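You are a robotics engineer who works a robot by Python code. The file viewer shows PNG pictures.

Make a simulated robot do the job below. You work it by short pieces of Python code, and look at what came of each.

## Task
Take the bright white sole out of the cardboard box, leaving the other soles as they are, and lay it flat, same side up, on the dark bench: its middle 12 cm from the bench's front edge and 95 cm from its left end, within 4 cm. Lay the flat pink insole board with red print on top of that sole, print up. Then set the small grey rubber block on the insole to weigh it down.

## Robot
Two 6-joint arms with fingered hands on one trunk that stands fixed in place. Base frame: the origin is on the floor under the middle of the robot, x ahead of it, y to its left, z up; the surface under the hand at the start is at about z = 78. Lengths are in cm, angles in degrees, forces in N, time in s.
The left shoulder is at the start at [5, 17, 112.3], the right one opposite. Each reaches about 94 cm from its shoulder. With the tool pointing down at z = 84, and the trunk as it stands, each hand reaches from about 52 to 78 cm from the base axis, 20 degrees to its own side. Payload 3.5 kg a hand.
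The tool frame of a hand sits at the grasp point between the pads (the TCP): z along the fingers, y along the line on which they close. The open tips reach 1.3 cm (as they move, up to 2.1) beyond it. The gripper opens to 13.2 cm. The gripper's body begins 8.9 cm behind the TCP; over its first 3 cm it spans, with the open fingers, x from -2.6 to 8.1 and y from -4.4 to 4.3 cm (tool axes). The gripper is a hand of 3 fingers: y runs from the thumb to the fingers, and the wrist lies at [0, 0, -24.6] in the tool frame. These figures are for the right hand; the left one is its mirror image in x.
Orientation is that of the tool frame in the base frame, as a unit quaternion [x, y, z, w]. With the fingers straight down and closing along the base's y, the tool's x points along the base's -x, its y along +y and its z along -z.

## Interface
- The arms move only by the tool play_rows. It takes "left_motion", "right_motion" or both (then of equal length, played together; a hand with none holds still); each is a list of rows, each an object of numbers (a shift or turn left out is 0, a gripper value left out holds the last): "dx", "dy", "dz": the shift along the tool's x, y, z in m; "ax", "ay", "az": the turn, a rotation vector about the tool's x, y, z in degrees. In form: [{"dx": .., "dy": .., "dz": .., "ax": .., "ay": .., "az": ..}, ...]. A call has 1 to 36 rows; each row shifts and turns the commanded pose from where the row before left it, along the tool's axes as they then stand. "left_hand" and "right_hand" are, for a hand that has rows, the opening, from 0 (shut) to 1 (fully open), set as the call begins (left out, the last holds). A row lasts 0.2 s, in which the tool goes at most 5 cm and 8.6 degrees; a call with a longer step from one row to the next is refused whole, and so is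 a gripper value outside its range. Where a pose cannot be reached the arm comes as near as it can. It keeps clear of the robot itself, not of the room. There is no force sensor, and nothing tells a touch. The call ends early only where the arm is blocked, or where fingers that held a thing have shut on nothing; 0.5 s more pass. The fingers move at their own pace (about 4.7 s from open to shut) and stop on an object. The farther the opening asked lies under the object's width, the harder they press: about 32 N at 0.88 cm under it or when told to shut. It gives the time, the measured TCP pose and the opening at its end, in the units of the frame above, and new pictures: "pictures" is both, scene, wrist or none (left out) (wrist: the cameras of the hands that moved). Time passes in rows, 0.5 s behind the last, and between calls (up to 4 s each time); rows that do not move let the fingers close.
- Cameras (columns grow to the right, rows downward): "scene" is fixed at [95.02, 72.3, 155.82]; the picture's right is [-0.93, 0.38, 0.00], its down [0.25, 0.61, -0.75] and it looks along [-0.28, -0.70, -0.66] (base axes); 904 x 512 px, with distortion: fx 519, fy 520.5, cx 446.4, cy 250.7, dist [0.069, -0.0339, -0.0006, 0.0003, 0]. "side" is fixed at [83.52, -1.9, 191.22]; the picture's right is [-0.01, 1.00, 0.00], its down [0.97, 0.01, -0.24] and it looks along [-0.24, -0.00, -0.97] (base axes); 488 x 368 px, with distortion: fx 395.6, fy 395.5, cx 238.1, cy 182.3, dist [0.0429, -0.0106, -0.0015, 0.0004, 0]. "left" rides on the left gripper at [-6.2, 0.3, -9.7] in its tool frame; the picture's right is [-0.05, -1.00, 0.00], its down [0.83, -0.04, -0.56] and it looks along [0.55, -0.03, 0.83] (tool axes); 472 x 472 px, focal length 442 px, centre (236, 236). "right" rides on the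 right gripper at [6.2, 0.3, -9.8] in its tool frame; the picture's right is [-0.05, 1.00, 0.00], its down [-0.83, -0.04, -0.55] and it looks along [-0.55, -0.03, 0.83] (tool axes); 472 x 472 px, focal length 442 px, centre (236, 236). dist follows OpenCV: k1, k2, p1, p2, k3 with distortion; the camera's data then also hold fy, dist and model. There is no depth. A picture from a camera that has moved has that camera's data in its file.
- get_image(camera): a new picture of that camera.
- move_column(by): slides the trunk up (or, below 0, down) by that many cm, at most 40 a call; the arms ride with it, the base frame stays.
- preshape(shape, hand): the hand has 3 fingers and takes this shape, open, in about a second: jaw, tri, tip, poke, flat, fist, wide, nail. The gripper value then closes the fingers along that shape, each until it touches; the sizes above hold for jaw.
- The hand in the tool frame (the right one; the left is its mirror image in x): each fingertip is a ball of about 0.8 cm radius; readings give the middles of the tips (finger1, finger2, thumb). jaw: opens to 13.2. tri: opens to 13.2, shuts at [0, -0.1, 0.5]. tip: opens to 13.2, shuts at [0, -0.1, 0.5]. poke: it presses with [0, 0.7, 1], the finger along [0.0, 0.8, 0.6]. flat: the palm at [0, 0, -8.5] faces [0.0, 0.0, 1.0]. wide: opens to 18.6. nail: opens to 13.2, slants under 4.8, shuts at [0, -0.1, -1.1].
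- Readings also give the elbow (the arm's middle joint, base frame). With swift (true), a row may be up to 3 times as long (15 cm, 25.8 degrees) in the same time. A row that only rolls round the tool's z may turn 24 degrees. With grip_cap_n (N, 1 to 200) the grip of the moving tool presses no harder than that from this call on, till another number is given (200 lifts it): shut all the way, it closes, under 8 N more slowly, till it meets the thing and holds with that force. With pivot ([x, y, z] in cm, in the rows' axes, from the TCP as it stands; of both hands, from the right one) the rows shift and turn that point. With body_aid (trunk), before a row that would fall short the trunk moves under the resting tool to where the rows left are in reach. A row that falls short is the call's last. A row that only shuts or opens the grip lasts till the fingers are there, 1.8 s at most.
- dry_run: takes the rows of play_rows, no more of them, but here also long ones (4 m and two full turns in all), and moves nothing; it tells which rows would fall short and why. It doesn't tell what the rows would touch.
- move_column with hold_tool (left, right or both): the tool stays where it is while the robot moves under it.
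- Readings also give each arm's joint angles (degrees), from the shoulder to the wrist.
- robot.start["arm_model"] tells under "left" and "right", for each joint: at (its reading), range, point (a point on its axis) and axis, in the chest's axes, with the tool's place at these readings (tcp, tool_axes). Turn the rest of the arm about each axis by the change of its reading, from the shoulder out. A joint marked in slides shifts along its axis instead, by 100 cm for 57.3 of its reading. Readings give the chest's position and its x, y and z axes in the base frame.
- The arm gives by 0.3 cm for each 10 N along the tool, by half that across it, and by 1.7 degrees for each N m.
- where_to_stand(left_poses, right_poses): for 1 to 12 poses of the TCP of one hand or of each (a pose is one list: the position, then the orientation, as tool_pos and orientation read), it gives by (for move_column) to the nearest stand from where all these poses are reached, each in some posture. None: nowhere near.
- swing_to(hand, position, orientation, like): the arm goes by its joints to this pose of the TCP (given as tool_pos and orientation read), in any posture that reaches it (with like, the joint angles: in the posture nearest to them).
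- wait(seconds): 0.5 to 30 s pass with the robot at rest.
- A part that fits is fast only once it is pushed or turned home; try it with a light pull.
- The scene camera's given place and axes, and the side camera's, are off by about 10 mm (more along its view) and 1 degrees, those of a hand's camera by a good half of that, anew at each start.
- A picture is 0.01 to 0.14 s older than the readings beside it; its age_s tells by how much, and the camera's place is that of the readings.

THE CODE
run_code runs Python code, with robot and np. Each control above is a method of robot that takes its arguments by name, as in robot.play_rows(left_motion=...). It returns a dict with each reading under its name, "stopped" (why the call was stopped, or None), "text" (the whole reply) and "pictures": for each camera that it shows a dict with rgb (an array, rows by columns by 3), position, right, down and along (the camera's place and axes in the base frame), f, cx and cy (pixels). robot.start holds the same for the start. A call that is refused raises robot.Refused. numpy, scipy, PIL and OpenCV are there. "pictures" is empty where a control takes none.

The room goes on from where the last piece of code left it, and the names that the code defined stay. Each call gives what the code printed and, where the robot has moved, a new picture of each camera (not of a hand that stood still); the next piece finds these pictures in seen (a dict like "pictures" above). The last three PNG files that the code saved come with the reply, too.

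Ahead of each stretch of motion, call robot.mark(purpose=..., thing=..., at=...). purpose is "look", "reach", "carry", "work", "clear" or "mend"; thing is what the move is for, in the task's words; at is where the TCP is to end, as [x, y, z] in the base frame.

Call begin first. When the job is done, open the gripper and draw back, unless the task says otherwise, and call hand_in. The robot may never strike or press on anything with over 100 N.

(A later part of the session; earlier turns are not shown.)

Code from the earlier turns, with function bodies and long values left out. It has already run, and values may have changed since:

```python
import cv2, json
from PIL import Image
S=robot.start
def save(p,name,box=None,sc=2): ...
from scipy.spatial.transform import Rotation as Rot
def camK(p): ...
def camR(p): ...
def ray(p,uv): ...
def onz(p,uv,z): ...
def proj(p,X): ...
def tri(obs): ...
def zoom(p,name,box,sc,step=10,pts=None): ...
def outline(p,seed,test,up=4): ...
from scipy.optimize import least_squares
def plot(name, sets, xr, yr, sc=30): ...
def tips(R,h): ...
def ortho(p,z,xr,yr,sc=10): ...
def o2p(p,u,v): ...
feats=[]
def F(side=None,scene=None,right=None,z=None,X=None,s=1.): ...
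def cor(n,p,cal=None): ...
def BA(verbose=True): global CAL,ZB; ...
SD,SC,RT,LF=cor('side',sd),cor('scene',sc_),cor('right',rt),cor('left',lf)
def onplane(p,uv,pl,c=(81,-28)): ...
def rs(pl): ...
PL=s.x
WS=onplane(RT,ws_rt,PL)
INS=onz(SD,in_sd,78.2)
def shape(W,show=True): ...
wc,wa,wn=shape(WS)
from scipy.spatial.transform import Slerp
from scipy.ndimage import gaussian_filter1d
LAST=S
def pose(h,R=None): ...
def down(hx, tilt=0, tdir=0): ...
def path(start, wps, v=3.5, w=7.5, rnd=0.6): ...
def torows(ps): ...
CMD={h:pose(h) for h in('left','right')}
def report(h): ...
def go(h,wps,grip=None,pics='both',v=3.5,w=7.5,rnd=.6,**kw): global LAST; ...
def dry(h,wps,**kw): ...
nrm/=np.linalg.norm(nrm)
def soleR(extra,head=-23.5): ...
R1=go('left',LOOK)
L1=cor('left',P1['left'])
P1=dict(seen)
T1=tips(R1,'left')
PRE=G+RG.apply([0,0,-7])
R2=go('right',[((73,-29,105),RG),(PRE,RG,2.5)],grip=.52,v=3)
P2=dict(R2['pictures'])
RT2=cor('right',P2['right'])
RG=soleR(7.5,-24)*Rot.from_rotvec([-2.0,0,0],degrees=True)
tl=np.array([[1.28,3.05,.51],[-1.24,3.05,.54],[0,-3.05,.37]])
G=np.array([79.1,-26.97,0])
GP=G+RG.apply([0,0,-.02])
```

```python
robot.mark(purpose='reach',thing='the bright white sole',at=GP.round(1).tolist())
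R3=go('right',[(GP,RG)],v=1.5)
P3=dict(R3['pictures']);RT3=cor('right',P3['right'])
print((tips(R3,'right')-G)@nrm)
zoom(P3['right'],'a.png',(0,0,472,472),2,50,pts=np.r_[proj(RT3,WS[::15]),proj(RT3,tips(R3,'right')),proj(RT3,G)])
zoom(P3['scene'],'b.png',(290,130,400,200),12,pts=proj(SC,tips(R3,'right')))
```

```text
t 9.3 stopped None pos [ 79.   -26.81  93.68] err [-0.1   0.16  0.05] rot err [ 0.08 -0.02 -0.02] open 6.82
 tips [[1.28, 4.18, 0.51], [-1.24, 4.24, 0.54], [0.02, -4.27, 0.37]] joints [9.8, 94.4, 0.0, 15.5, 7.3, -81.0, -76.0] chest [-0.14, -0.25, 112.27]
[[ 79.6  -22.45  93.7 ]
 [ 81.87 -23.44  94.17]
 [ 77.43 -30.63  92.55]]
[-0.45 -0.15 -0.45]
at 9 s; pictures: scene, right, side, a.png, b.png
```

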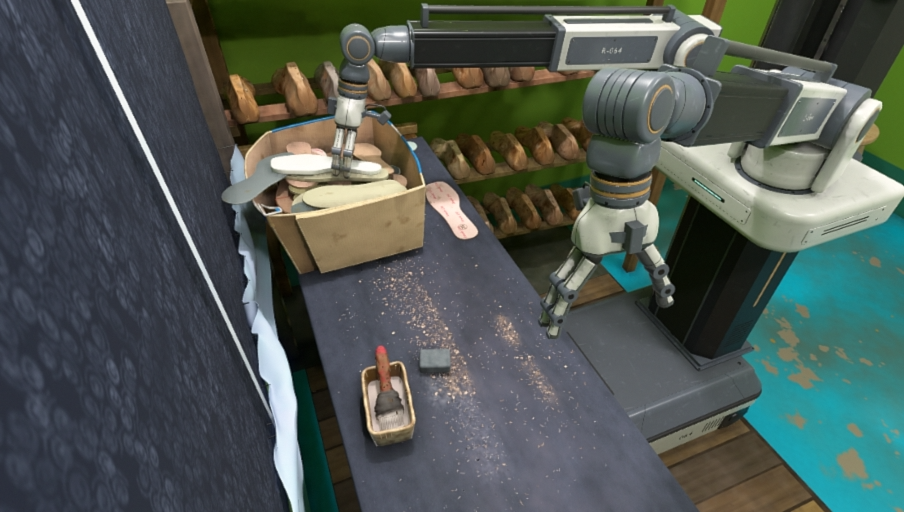

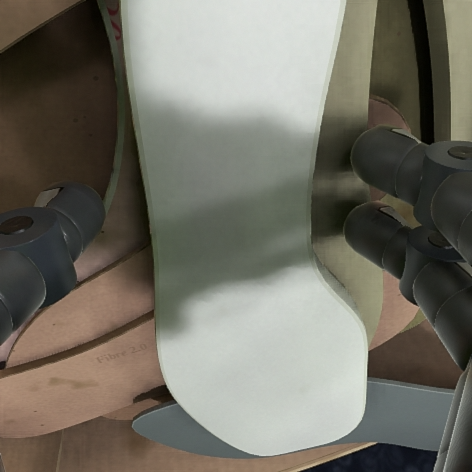

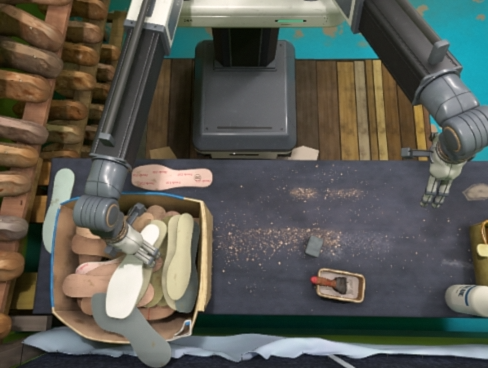

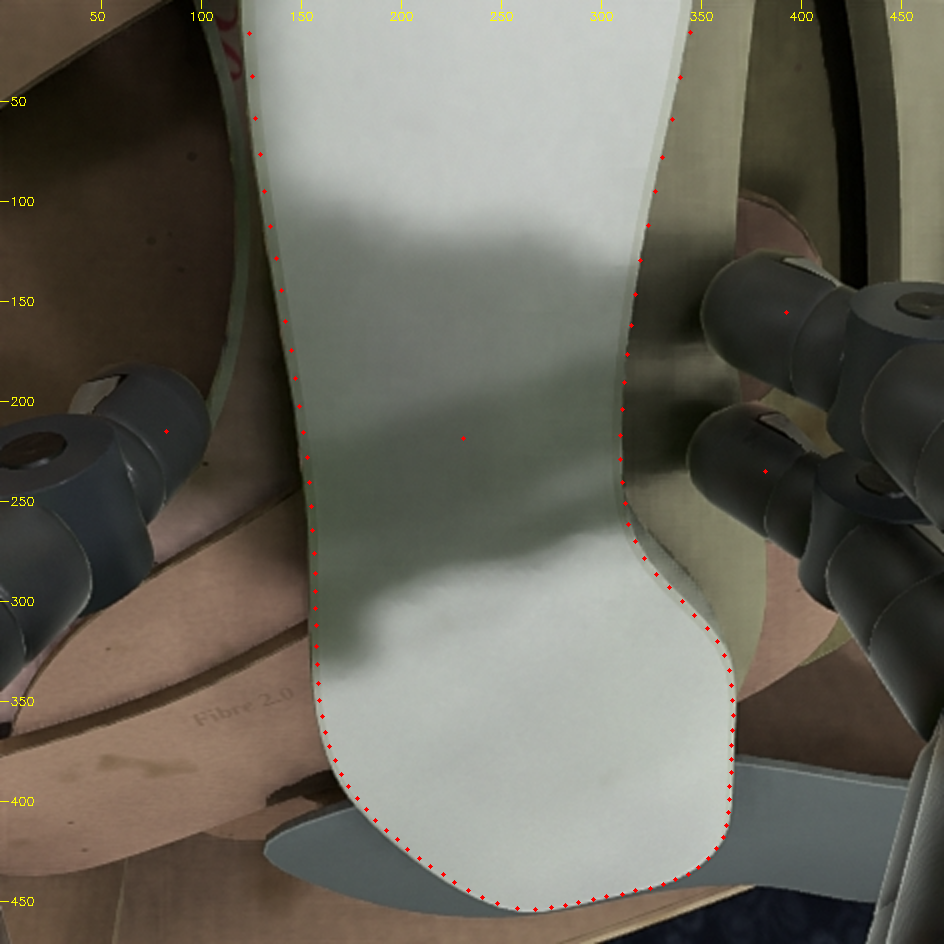

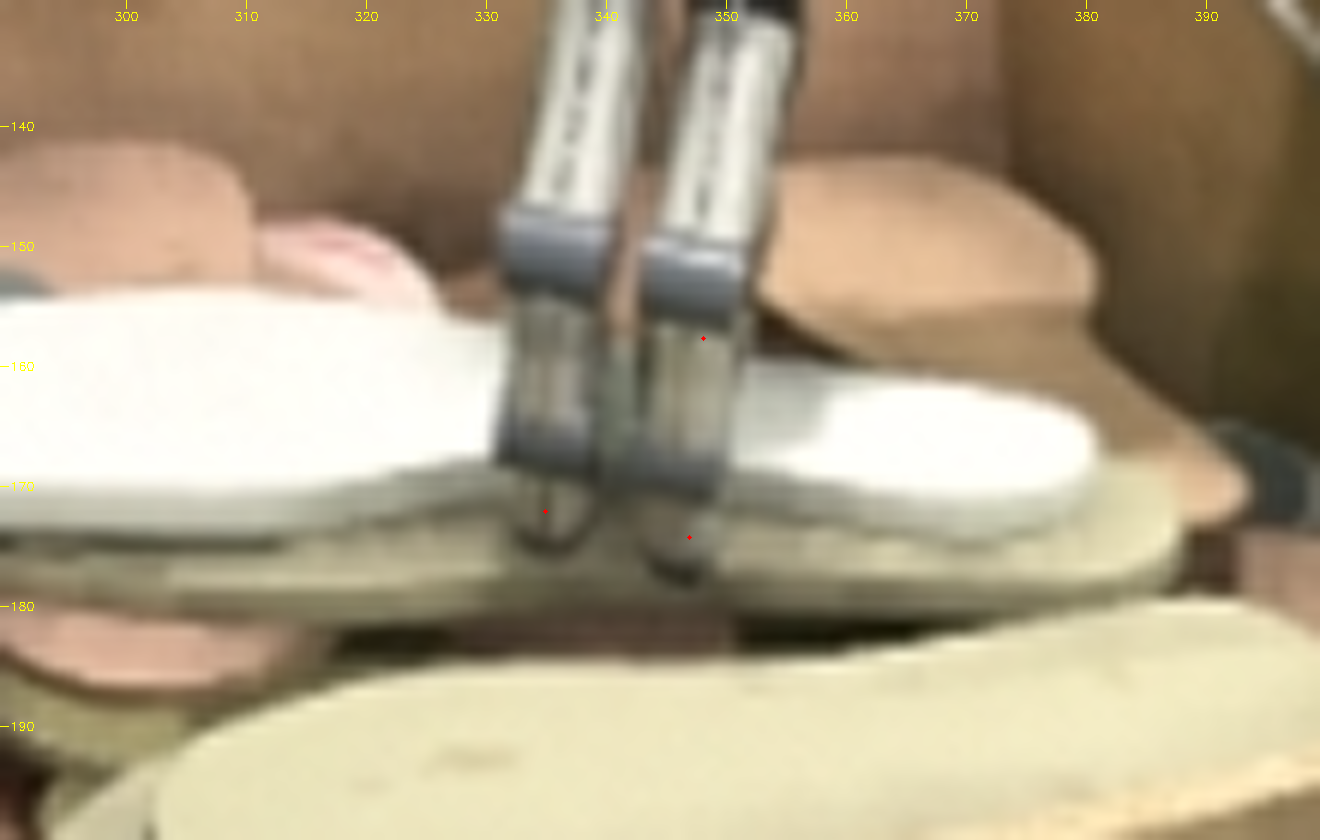

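```python
def grip(h,val,n=1,pics='both',**kw):
    global LAST
    a={h+'_motion':[{'dx':0.}]*n,h+'_hand':float(val)}
    if pics:a['pictures']=pics
    LAST=robot.play_rows(**a,**kw);report(h);return LAST
R4=grip('right',0,grip_cap_n=18)
P4=dict(R4['pictures']);RT4=cor('right',P4['right'])
for R_ in (S,R2,R3,R4):
    p,r=pose('right',R_);c=R_['pictures']['right'];print(r.inv().apply(c['position']-p),r.inv().apply(c['along'])*100)
zoom(P4['right'],'a.png',(0,0,472,472),2,50,pts=np.r_[proj(RT4,WS[::15]),proj(RT4,tips(R4,'right')),proj(RT4,G)])
zoom(P4['scene'],'b.png',(260,130,400,200),10,pts=proj(SC,tips(R4,'right')))
```

```text
t 11.0 stopped None pos [ 78.87 -26.8   93.78] err [-0.23  0.17  0.15] rot err [ 0.08 -0.02 -0.02] open 4.39
 tips [[1.27, 3.27, 0.39], [-1.22, 3.03, 0.51], [-0.02, -2.72, 0.32]] joints [9.8, 94.4, 0.0, 15.5, 7.4, -81.0, -75.9] chest [-0.14, -0.24, 112.26]
[[ 79.1  -23.28  93.75]
 [ 81.25 -24.52  94.07]
 [ 77.92 -29.24  92.98]]
[ 6.29  0.31 -9.75] [-55.4   -3.16  83.18]
[ 6.29  0.35 -9.72] [-55.6   -2.65  83.08]
[ 6.41  0.15 -9.89] [-55.42  -2.79  83.19]
[ 6.28  0.26 -9.71] [-55.36  -2.73  83.24]
at 11 s; pictures: scene, right, side, a.png, b.png
```

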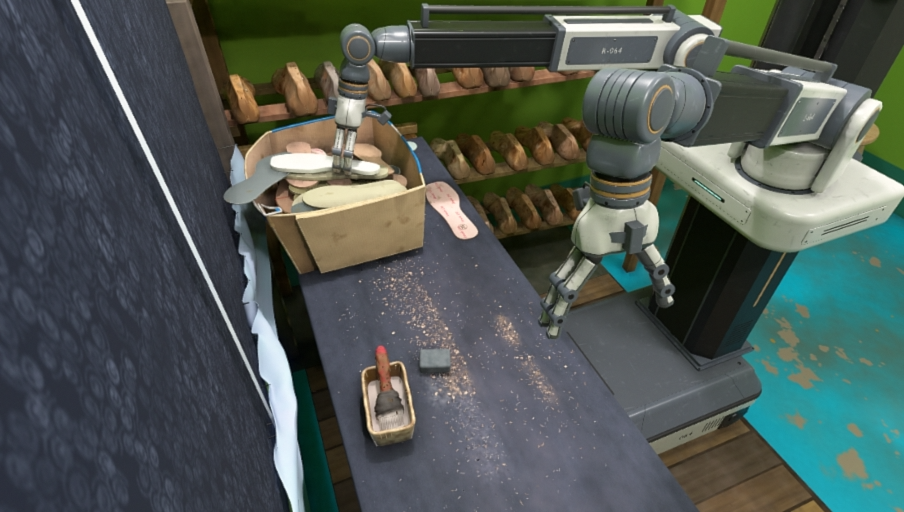

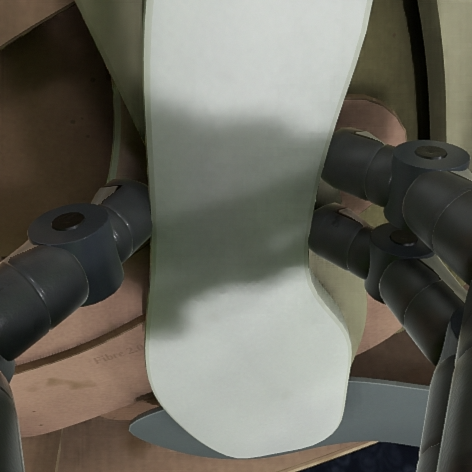

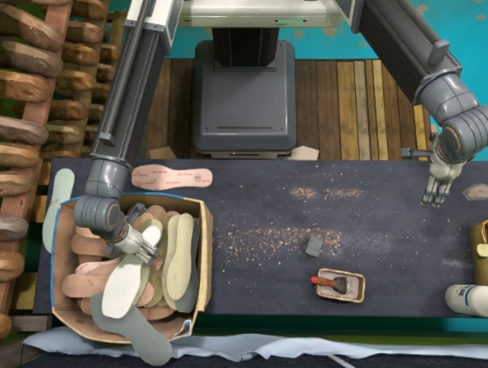

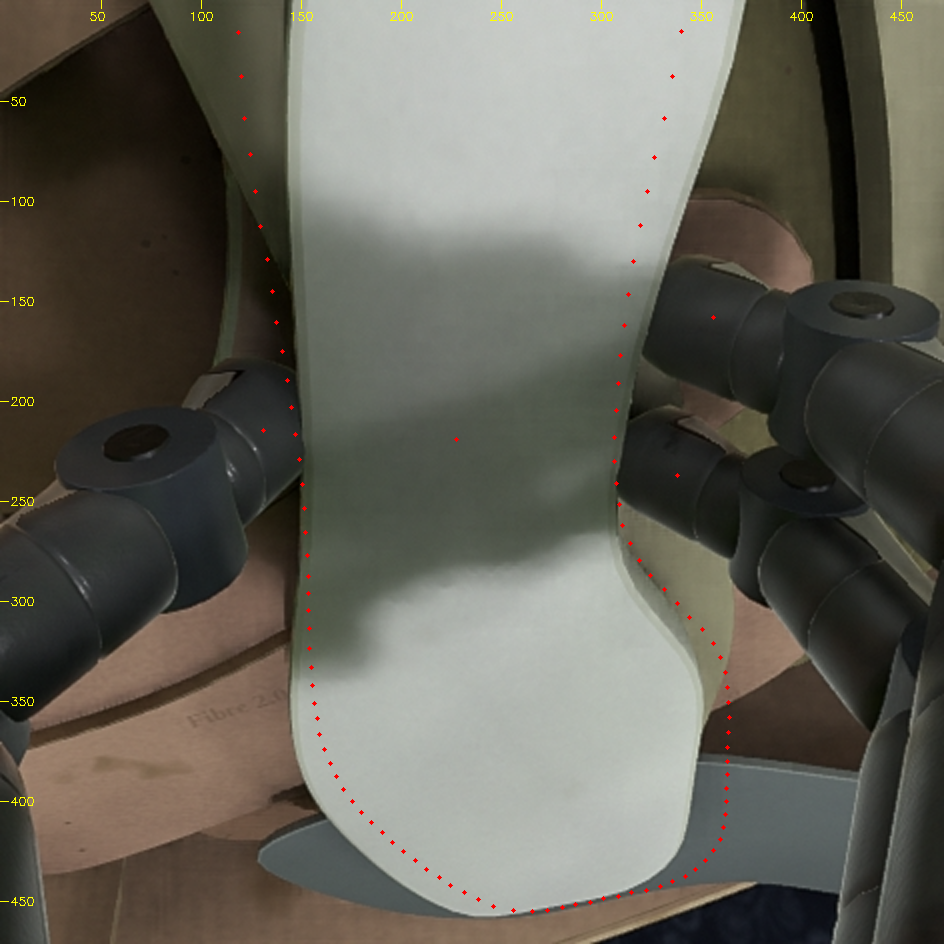

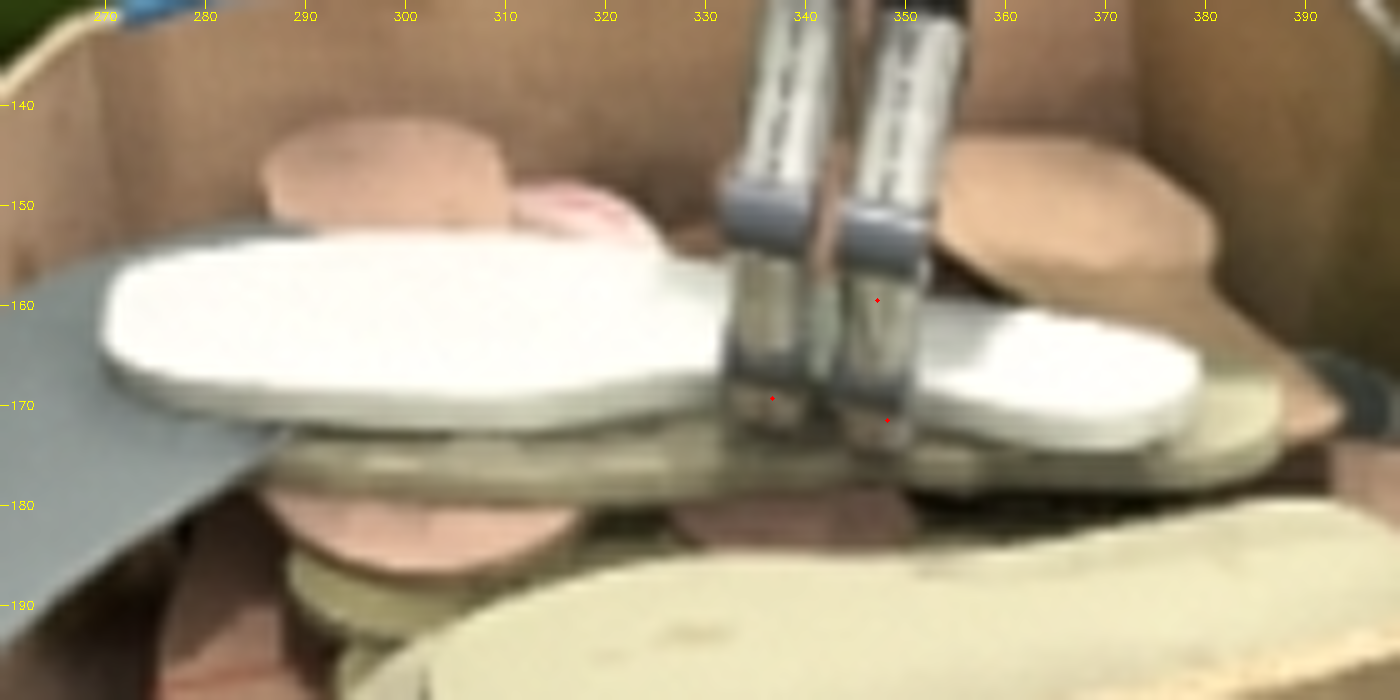

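```python
robot.mark(purpose='carry',thing='the bright white sole',at=[62.1,9,79])
p=CMD['right'][0]
R5=go('right',[(p+nrm*1.5+[-.1,0,0],RG,.6),(p+[-1.6,-.2,7],RG,1.5)])
P5=dict(R5['pictures']);P5['side']=robot.get_image(camera='side')['pictures']['side']
zoom(P5['scene'],'b.png',(210,100,430,230),7)
```

```text
t 13.2 stopped None pos [ 77.47 -27.04 100.81] err [-0.03  0.13  0.18] rot err [ 0.08 -0.02 -0.02] open 4.36
 tips [[1.14, 3.17, 0.44], [-1.22, 3.03, 0.51], [-0.02, -2.72, 0.32]] joints [10.2, 100.4, 0.0, 15.2, 7.4, -87.0, -75.5] chest [-0.14, -0.25, 112.26]
[[ 77.79 -23.66 100.74]
 [ 79.85 -24.76 101.1 ]
 [ 76.52 -29.48 100.01]]
at 13 s; pictures: scene, right, side, b.png
```

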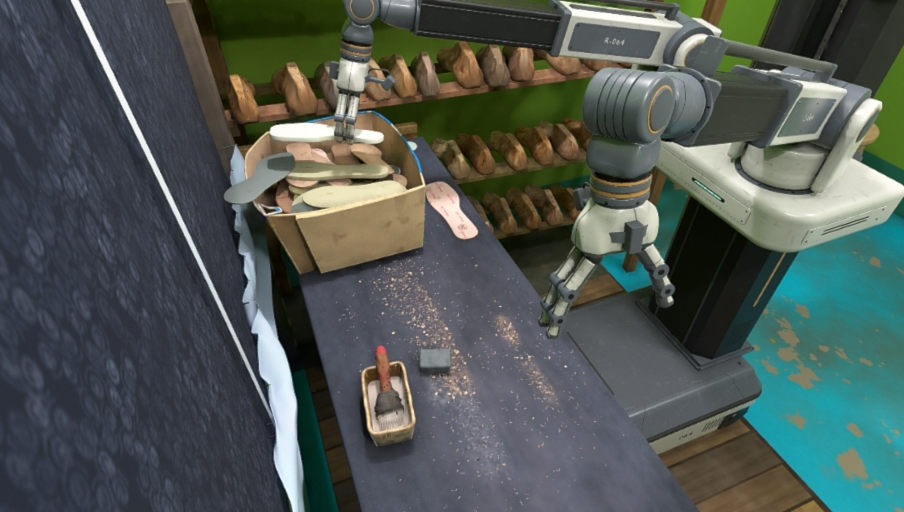

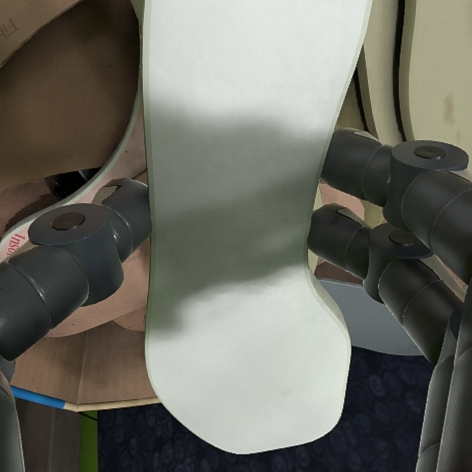

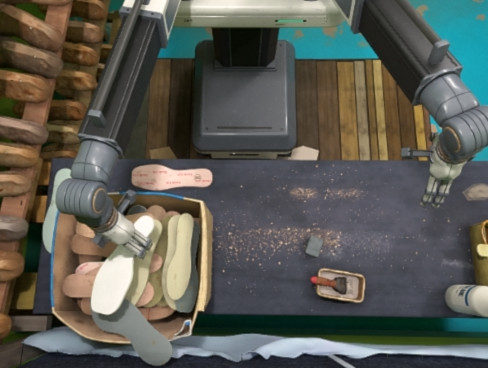

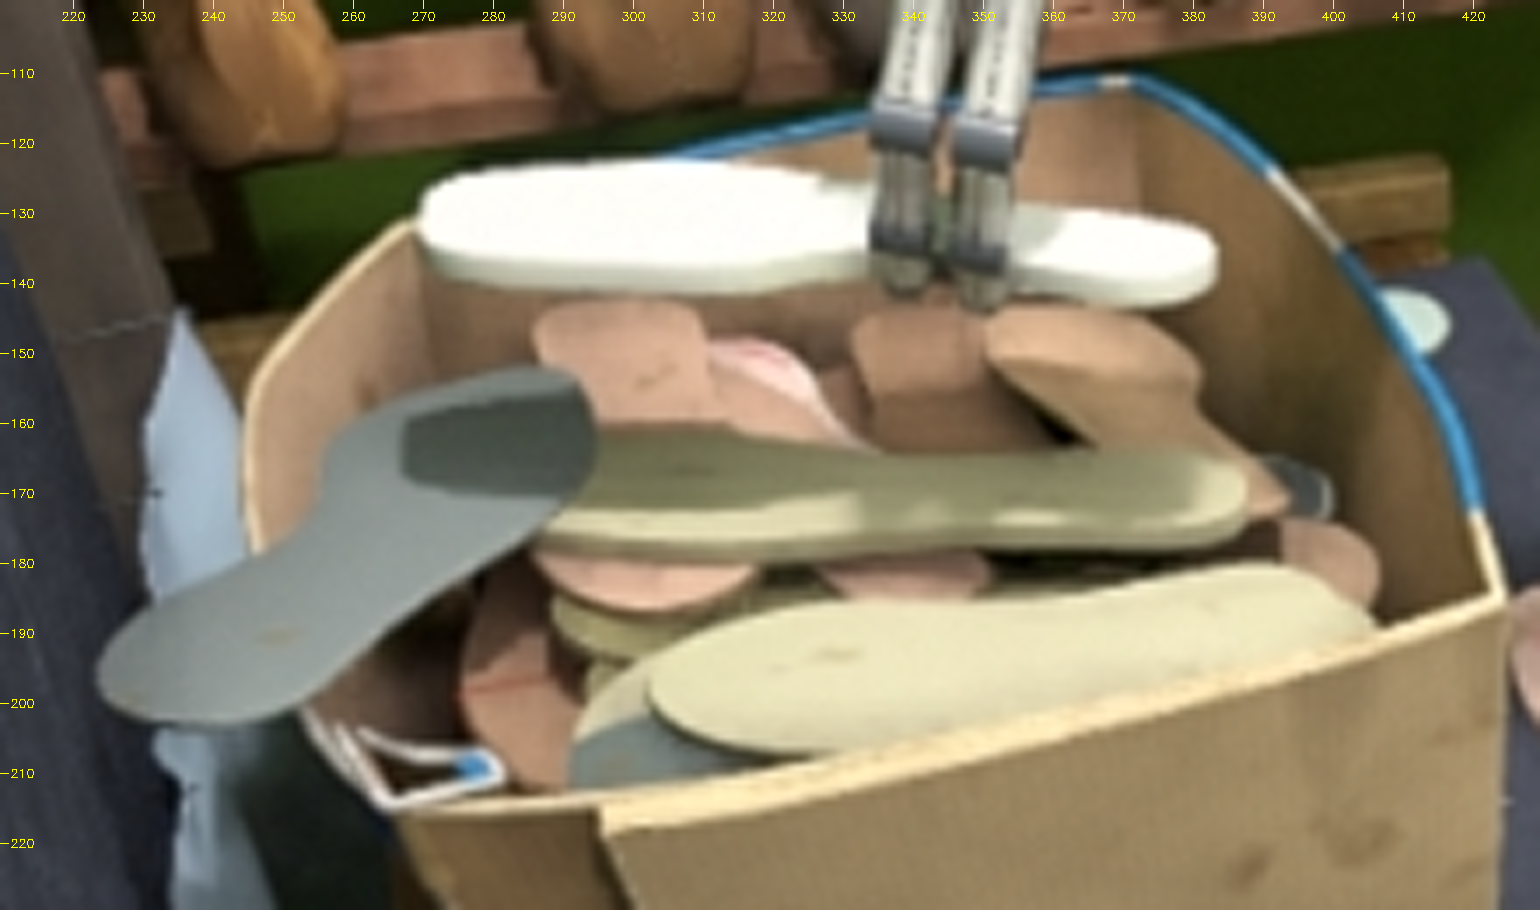

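```python
# sole model frame: origin top centroid, x toe, z up
c3=np.r_[wc,PL[0]+PL[1]*(wc[0]-81)+PL[2]*(wc[1]+28)]
ax=np.r_[wa,PL[1]*wa[0]+PL[2]*wa[1]];ax/=np.linalg.norm(ax)
RS0=Rot.from_matrix(np.c_[ax,np.cross(nrm,ax),nrm])
M=gaussian_filter1d(RS0.inv().apply(WS-c3),6,axis=0,mode='wrap')[::8]
tg=np.roll(M,-1,0)-np.roll(M,1,0);nm=np.c_[tg[:,1],-tg[:,0],0*tg[:,0]];nm/=np.linalg.norm(nm,axis=1)[:,None]
if np.mean(np.sum(nm*M,1))<0:nm=-nm
MO=M+nm*.08+[0,0,-.1]
from scipy.ndimage import map_coordinates
def fitpose(pic,model,p0,r0,extra=None,rng=(14,8,4,3)):
    g=cv2.GaussianBlur(np.asarray(pic['rgb'])[...,2].astype(np.float32),(0,0),1)
    x=np.zeros(6);W=lambda x,m:p0+x[:3]+(Rot.from_rotvec(x[3:],degrees=True)*r0).apply(m)
    for rg in rng:
        u=proj(pic,W(x,model));n=proj(pic,W(x,model+nm*.05))-u
        t=np.roll(u,-1,0)-np.roll(u,1,0);nn=np.c_[t[:,1],-t[:,0]];nn/=np.linalg.norm(nn,axis=1)[:,None];nn*=np.sign(np.sum(nn*n,1))[:,None]
        k=np.arange(-rg,rg+.01,.25);q=u[:,None]+nn[:,None]*k[None,:,None]
        v=map_coordinates(g,[q[...,1],q[...,0]],order=1,mode='nearest');d=-np.gradient(v,axis=1)
        ok=(u.min(1)>3)&(u.max(1)<468)&(d.max(1)>1);e=u+nn*k[d.argmax(1)][:,None]
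        f=lambda x:np.r_[np.sum((proj(pic,W(x,model))-e)*nn,1)[ok],extra(W(x,M)) if extra else []]
        s=least_squares(f,x,loss='cauchy',f_scale=1.);x=s.x
    print('fit',x,np.median(abs(s.fun)))
    return p0+x[:3],Rot.from_rotvec(x[3:],degrees=True)*r0
pa,ra=fitpose(RT3,MO,c3,RS0)
RT5=cor('right',P5['right'])
rr=Rot.from_rotvec(-nrm*4,degrees=True)
pb,rb=fitpose(RT5,MO,G+rr.apply(c3-G)+RT5['position']-RT3['position'],rr*RS0)
Wb=pb+rb.apply(MO)
zoom(P5['right'],'a.png',(0,0,472,472),2,50,pts=proj(RT5,Wb[::2]))
zoom(P5['scene'],'b.png',(250,100,400,170),8,pts=proj(SC,Wb[::4]))
print(rb.as_matrix(),RS0.as_matrix())
```

```text
fit [ 0.07 -0.05 -0.01 -1.03 -0.29 -0.03] 0.257344614681746
fit [ 0.34 -0.24 -0.04 -0.4   1.21 -0.54] 0.4537895702567548
[[ 0.92  0.38 -0.1 ]
 [-0.39  0.91 -0.1 ]
 [ 0.05  0.13  0.99]] [[ 0.94  0.31 -0.12]
 [-0.32  0.94 -0.11]
 [ 0.08  0.14  0.99]]
at 13 s; pictures: a.png, b.png
```

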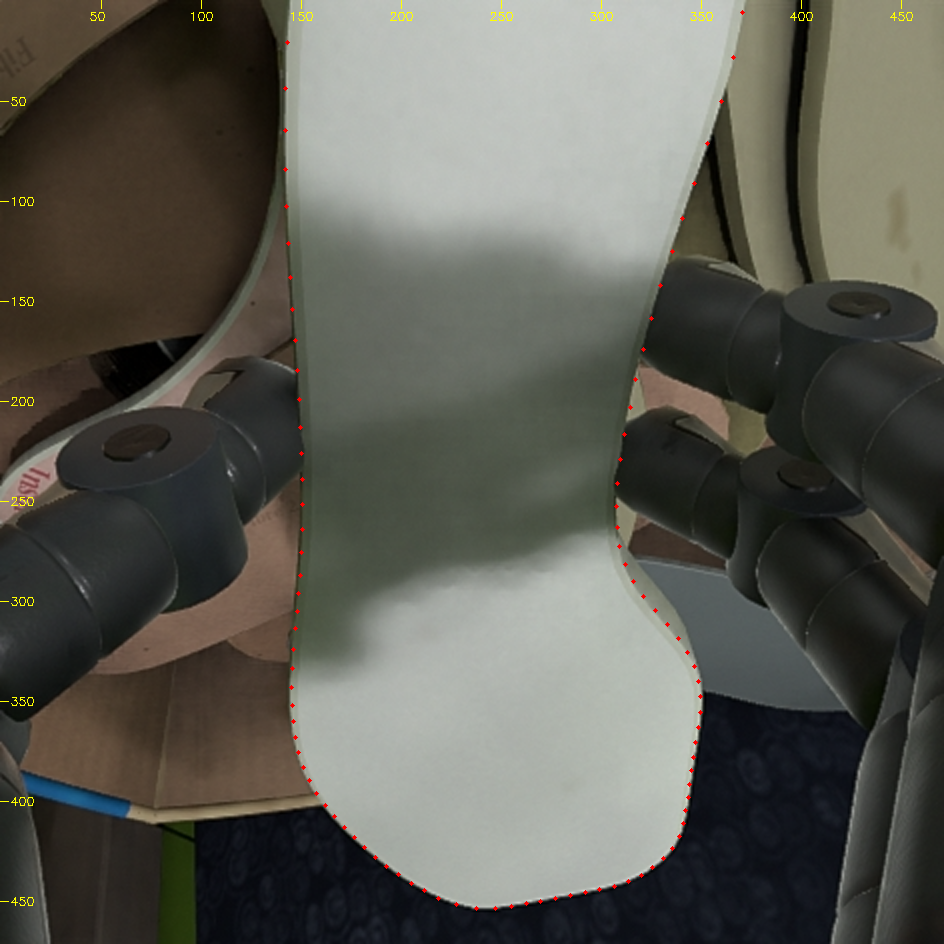

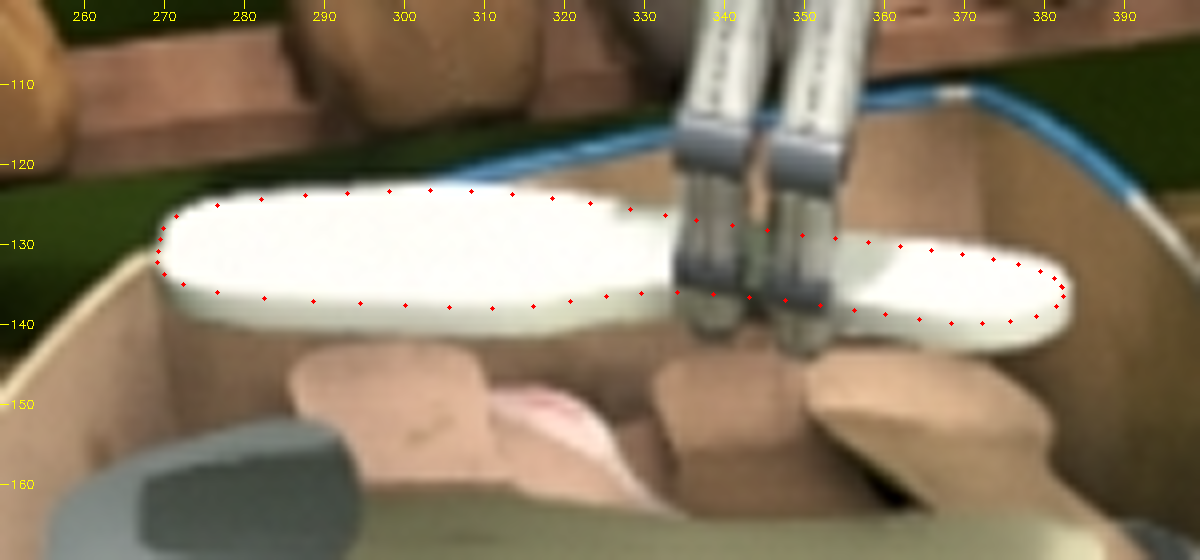

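```python
tp,tr=pose('right',R5);CMD['right']=(tp,tr)
rel_p=tr.inv().apply(pb-tp);rel_r=tr.inv()*rb
RSf=Rot.from_euler('z',-90,degrees=True)
RP=RSf*rel_r.inv();PP=np.array([62.1,4.3,79.3])-RP.apply(rel_p)
print(PP,RP.as_matrix(),PP+RP.apply(R5['right_fingertips']))
mid=Slerp([0,1],Rot.concatenate([tr,RP]))(.85)
wp=[((66.5,3,101),mid),(np.r_[PP[:2],96],RP),(PP+[0,0,1.8],RP,2.5)]
dry('right',wp,v=3)
robot.mark(purpose='carry',thing='the bright white sole',at=PP.round(1).tolist())
R6=go('right',wp,v=3,rnd=.9)
P6=dict(R6['pictures']);RT6=cor('right',P6['right'])
tp,tr=pose('right',R6)
pc,rc=fitpose(RT6,MO,tp+tr.apply(rel_p),tr*rel_r)
print(pc,rc.as_euler('xyz',degrees=True))
zoom(P6['right'],'a.png',(0,0,472,472),2,50,pts=np.r_[proj(RT6,(pc+rc.apply(MO))[::2]),proj(RT6,[f['est'] for f in feats[:2]+feats[7:9]])])
zoom(P6['scene'],'b.png',(420,230,560,370),7,pts=proj(SC,(pc+rc.apply(MO))[::4]))
```

```text
[61.89  9.77 79.37] [[ 0.02  1.    0.05]
 [ 0.99 -0.01 -0.15]
 [-0.15  0.05 -0.99]] [[65.09 10.81 78.94]
 [64.92  8.46 79.2 ]
 [59.19  9.72 78.92]]
22 rows: every row is in reach
right fingertips at the last pose, as now bent (base frame): [[64.8, 10.9, 80.7], [64.6, 8.5, 80.9], [58.9, 9.7, 80.6]]
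t 18.1 stopped None pos [61.67  9.84 81.09] err [-0.22  0.07 -0.08] rot err [ 0.03 -0.09  0.03] open 4.23
 tips [[1.25, 3.21, 0.48], [-1.22, 3.03, 0.51], [0.0, -2.61, 0.45]] joints [-28.9, 83.8, 0.0, 12.5, -8.8, -85.4, 30.2] chest [-0.22, -0.09, 112.28]
[[64.92 10.98 80.6 ]
 [64.7   8.54 80.92]
 [59.09  9.79 80.51]]
fit [ 0.02 -0.1   0.01 -0.47 -0.43  0.19] 0.2520508420598944
[61.91  4.27 81.02] [  0.52  -0.45 -89.78]
at 18 s; pictures: scene, right, side, a.png, b.png
```

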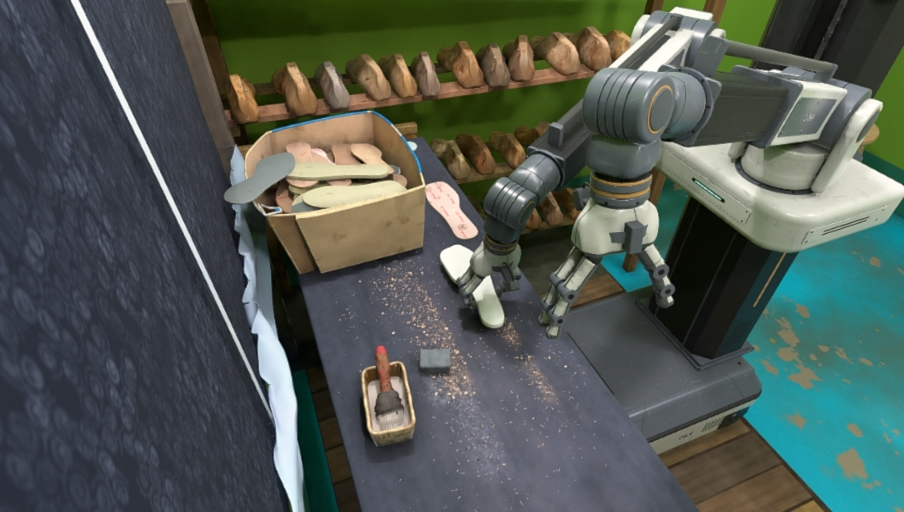

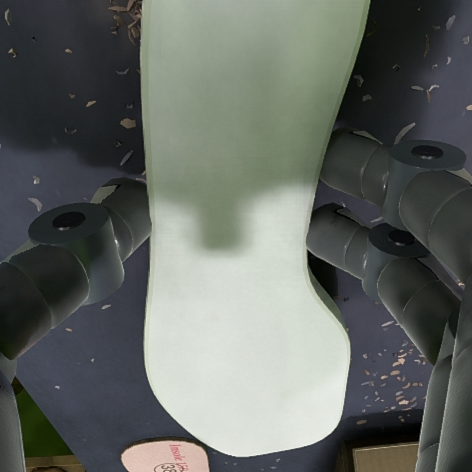

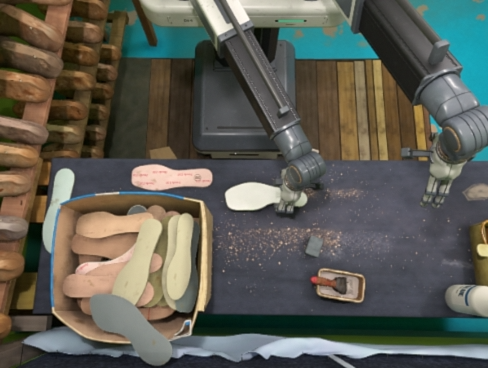

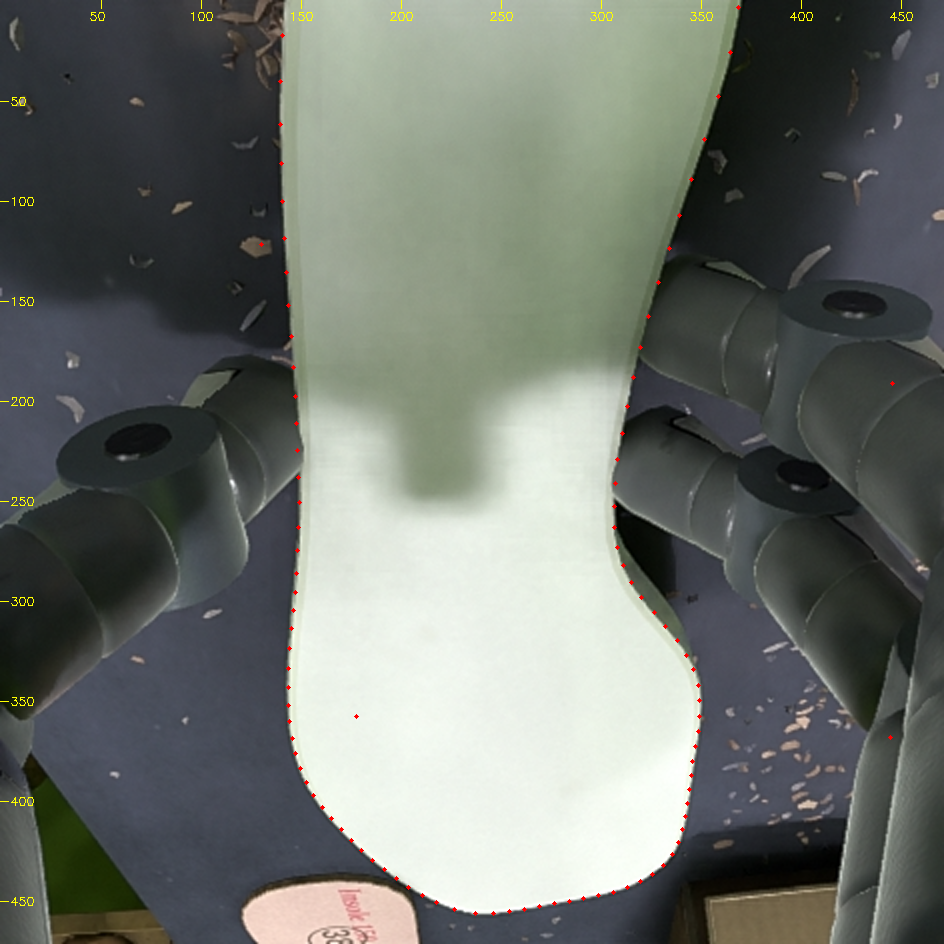

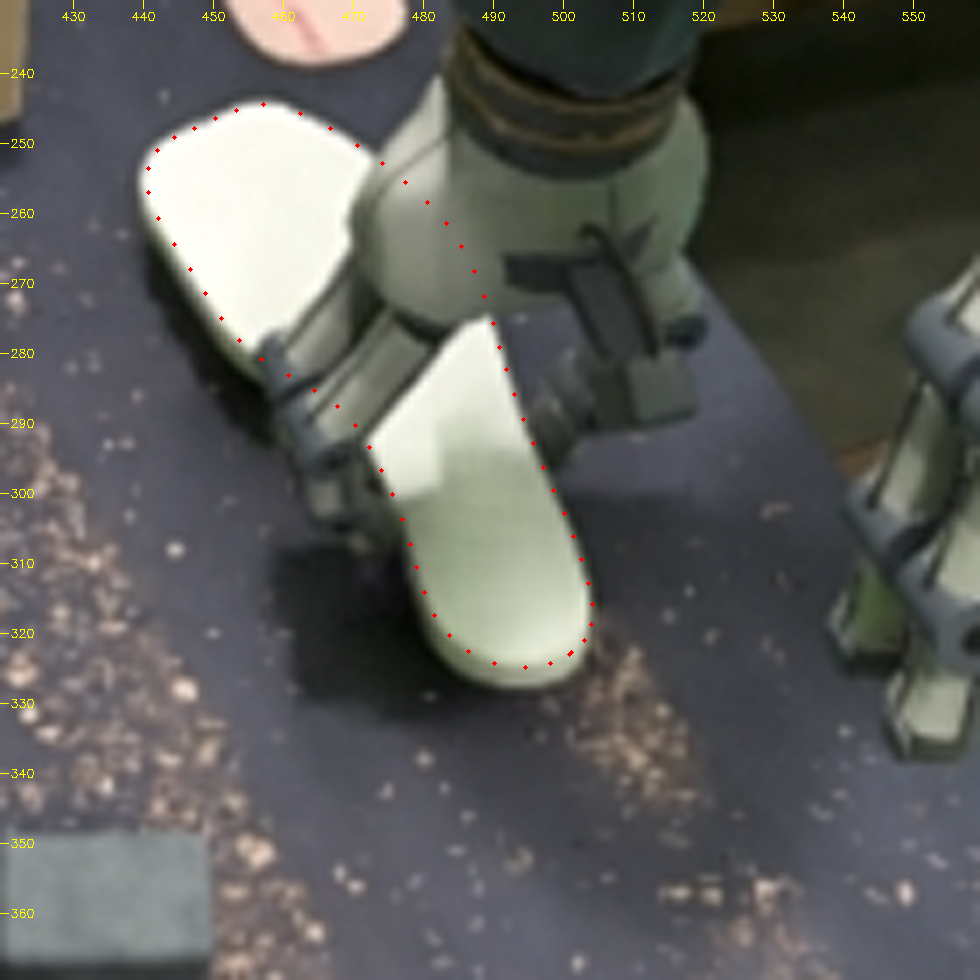

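```python
p=CMD['right'][0]+[.15,0,-1.65]
R7=go('right',[(p,RP)],v=.8,pics=None)
robot.mark(purpose='clear',thing='the bright white sole',at=[61,6,88])
R8=grip('right',.55,pics='wrist')
RI=down(90)
R9=go('right',[(p+[0,.2,3.5],RP,2),((61,6,88),RI)],pics=None)
robot.mark(purpose='reach',thing='the flat pink insole board',at=[56.2,-20.3,79])
LAST=R10=robot.preshape(shape='nail',hand='right');report('right')
print(R10['text'])
save(R8['pictures']['right'],'a.png')
```

```text
t 19.2 stopped None pos [61.88  9.83 79.58] err [-0.16  0.06  0.06] rot err [ 0.18 -0.08  0.2 ] open 4.26
 tips [[1.25, 3.21, 0.48], [-1.22, 3.03, 0.51], [0.0, -2.61, 0.45]] joints [-28.7, 82.4, 0.0, 12.6, -8.8, -84.0, 30.2] chest [-0.25, -0.09, 112.29]
[[65.13 10.98 79.1 ]
 [64.92  8.54 79.41]
 [59.3   9.78 79.  ]]
t 20.8 stopped None pos [61.9   9.76 79.65] err [-0.14 -0.01  0.13] rot err [ 0.11 -0.01  0.03] open 7.67
 tips [[1.22, 4.56, 0.55], [-1.17, 4.42, 0.44], [0.05, -5.49, 0.4]] joints [-28.7, 82.5, 0.0, 12.7, -8.7, -84.2, 30.1] chest [-0.24, -0.09, 112.28]
[[66.5  10.85 79.17]
 [66.32  8.51 79.61]
 [56.44  9.79 78.96]]
t 22.5 stopped None pos [60.77  6.04 88.05] err [-0.23  0.04  0.05] rot err [-0.16  0.16  0.16] open 7.23
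 tips [[1.22, 4.56, 0.55], [-1.17, 4.42, 0.44], [0.04, -4.56, 0.36]] joints [-22.6, 90.3, 0.0, 10.6, -0.1, -90.5, 22.4] chest [-0.23, -0.1, 112.28]
[[65.32  7.27 87.48]
 [65.19  4.88 87.6 ]
 [56.21  6.07 87.7 ]]
t 23.4 stopped None pos [60.78  6.04 88.03] err [-0.22  0.04  0.03] rot err [-0.16  0.16  0.16] open 12.62
 tips [[1.16, 7.27, 0.44], [-1.19, 7.26, 0.58], [0.06, -7.35, 0.49]] joints [-22.6, 90.3, 0.0, 10.6, -0.1, -90.5, 22.4] chest [-0.23, -0.1, 112.28]
[[68.05  7.22 87.57]
 [68.04  4.87 87.43]
 [53.43  6.08 87.56]]
clock: 23.4
left_tool_pos: [61.27, 39.97, 107.91]
left_orientation: [0.75, 0.653, 0.067, -0.079]
left_opening: 13.21
left_shape: jaw
left_fingertips: [[-1.26, 7.38, 0.5], [1.21, 7.43, 0.52], [0.0, -7.5, 0.38]]
left_joint angles: [17.9, 108.4, 0.0, 11.8, -11.7, -104.6, -29.1]
left_elbow: [52.44, 32.3, 128.62]
right_tool_pos: [60.78, 6.04, 88.03]
right_orientation: [0.706, 0.708, -0.002, 0.0]
right_opening: 12.62
right_shape: nail
right_fingertips: [[1.16, 7.27, 0.44], [-1.19, 7.26, 0.58], [0.06, -7.35, 0.49]]
right_joint angles: [-22.6, 90.3, 0.0, 10.6, -0.1, -90.5, 22.4]
right_elbow: [51.6, 2.65, 112.15]
trunk travel left (down, up): [-60.8, 10.2]
chest position: [-0.23, -0.1, 112.28]
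chest axes: [[1.0, 0.0, 0.0012], [0.0, 1.0, 0.0019], [-0.0012, -0.0019, 1.0]]
at 23 s; pictures: scene, right, side, a.png
```

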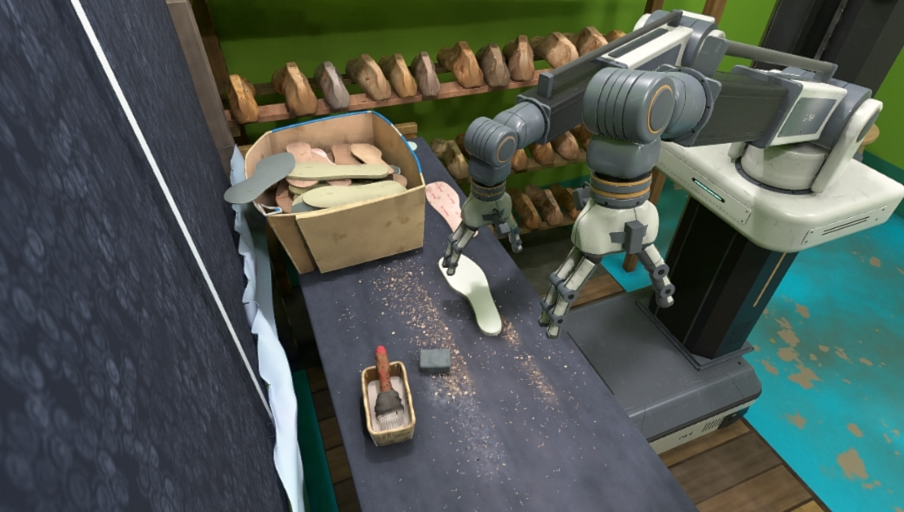

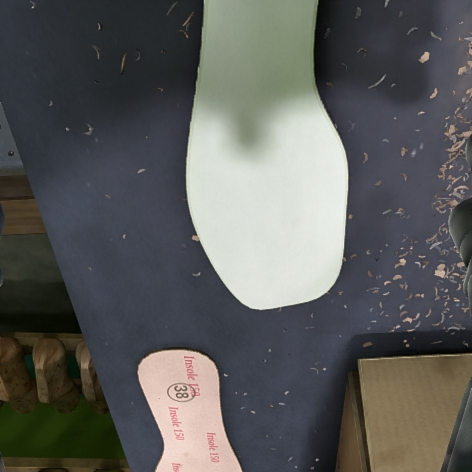

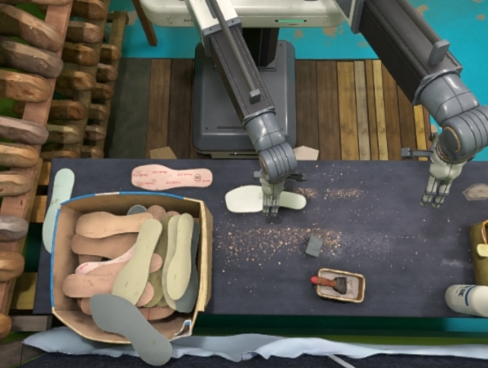

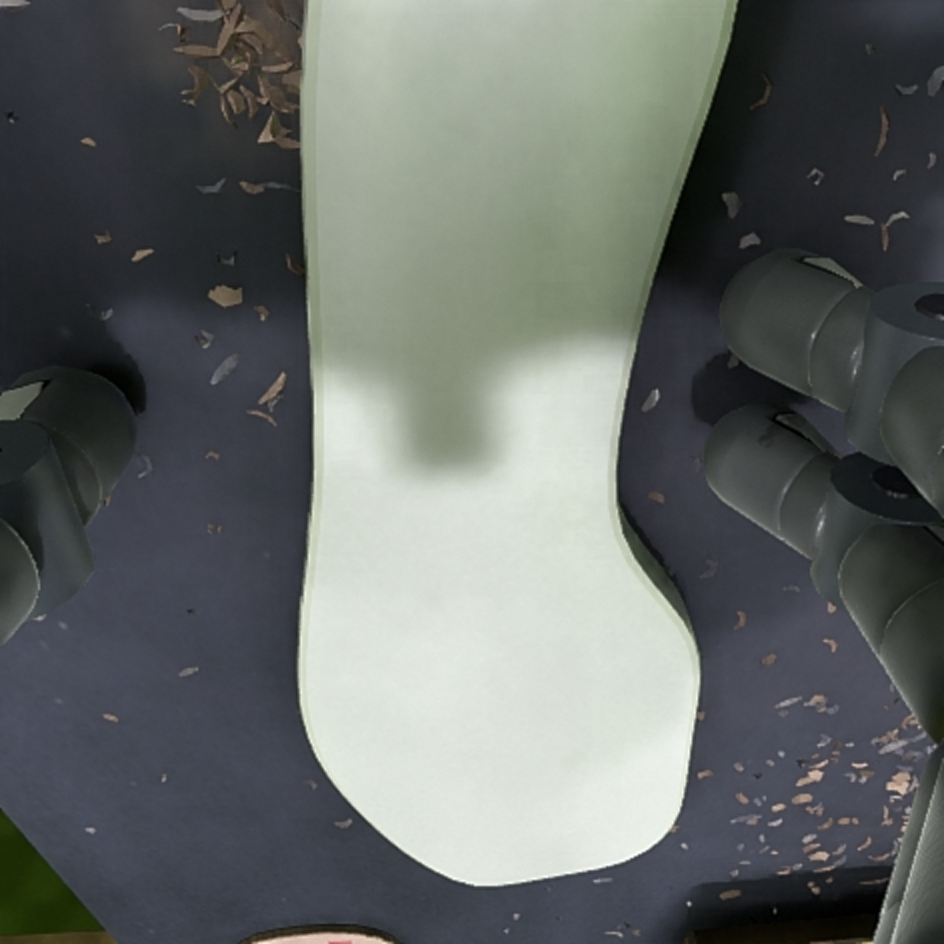

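```python
P10=dict(seen);RT10=cor('right',P10['right'])
pS,rS=fitpose(RT10,MO,np.array([62.1,4.3,79.05]),RSf);print(pS,rS.as_euler('xyz',degrees=True))
q,r=fitpose(cor('right',R8['pictures']['right']),MO,np.array([62.1,4.3,79.05]),RSf);print(q,r.as_euler('xyz',degrees=True))
R11=go('right',[((56.4,-6,87.5),RI),((56.3,-18.5,86),RI),((56.3,-20.2,82),RI,2)],grip=.44,v=3)
P11=dict(R11['pictures']);RT11=cor('right',P11['right'])
zoom(P11['right'],'a.png',(0,0,472,472),2,50,pts=np.r_[proj(RT11,INS[::8]),proj(RT11,tips(R11,'right'))])
zoom(P11['scene'],'b.png',(410,140,510,250),9,pts=proj(SC,tips(R11,'right')))
```

```text
fit [ 0.12 -0.1  -0.16  0.31 -1.85  0.21] 0.23144408409582612
[62.22  4.2  78.89] [  1.85   0.31 -89.79]
fit [ 0.11 -0.13 -0.22 -0.15 -0.55  0.14] 0.25130272933267395
[62.21  4.17 78.83] [  0.55  -0.15 -89.86]
t 26.4 stopped None pos [ 56.21 -20.15  81.96] err [-0.09  0.05 -0.04] rot err [-0.16  0.16  0.16] open 5.82
 tips [[1.2, 3.68, -0.41], [-1.21, 3.73, -0.39], [0.08, -3.84, -0.46]] joints [3.3, 83.7, 0.0, 5.6, -0.2, -83.9, -3.5] chest [-0.23, -0.14, 112.28]
[[ 59.89 -18.94  82.36]
 [ 59.94 -21.35  82.34]
 [ 52.37 -20.08  82.43]]
at 27 s; pictures: scene, right, side, a.png, b.png
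```

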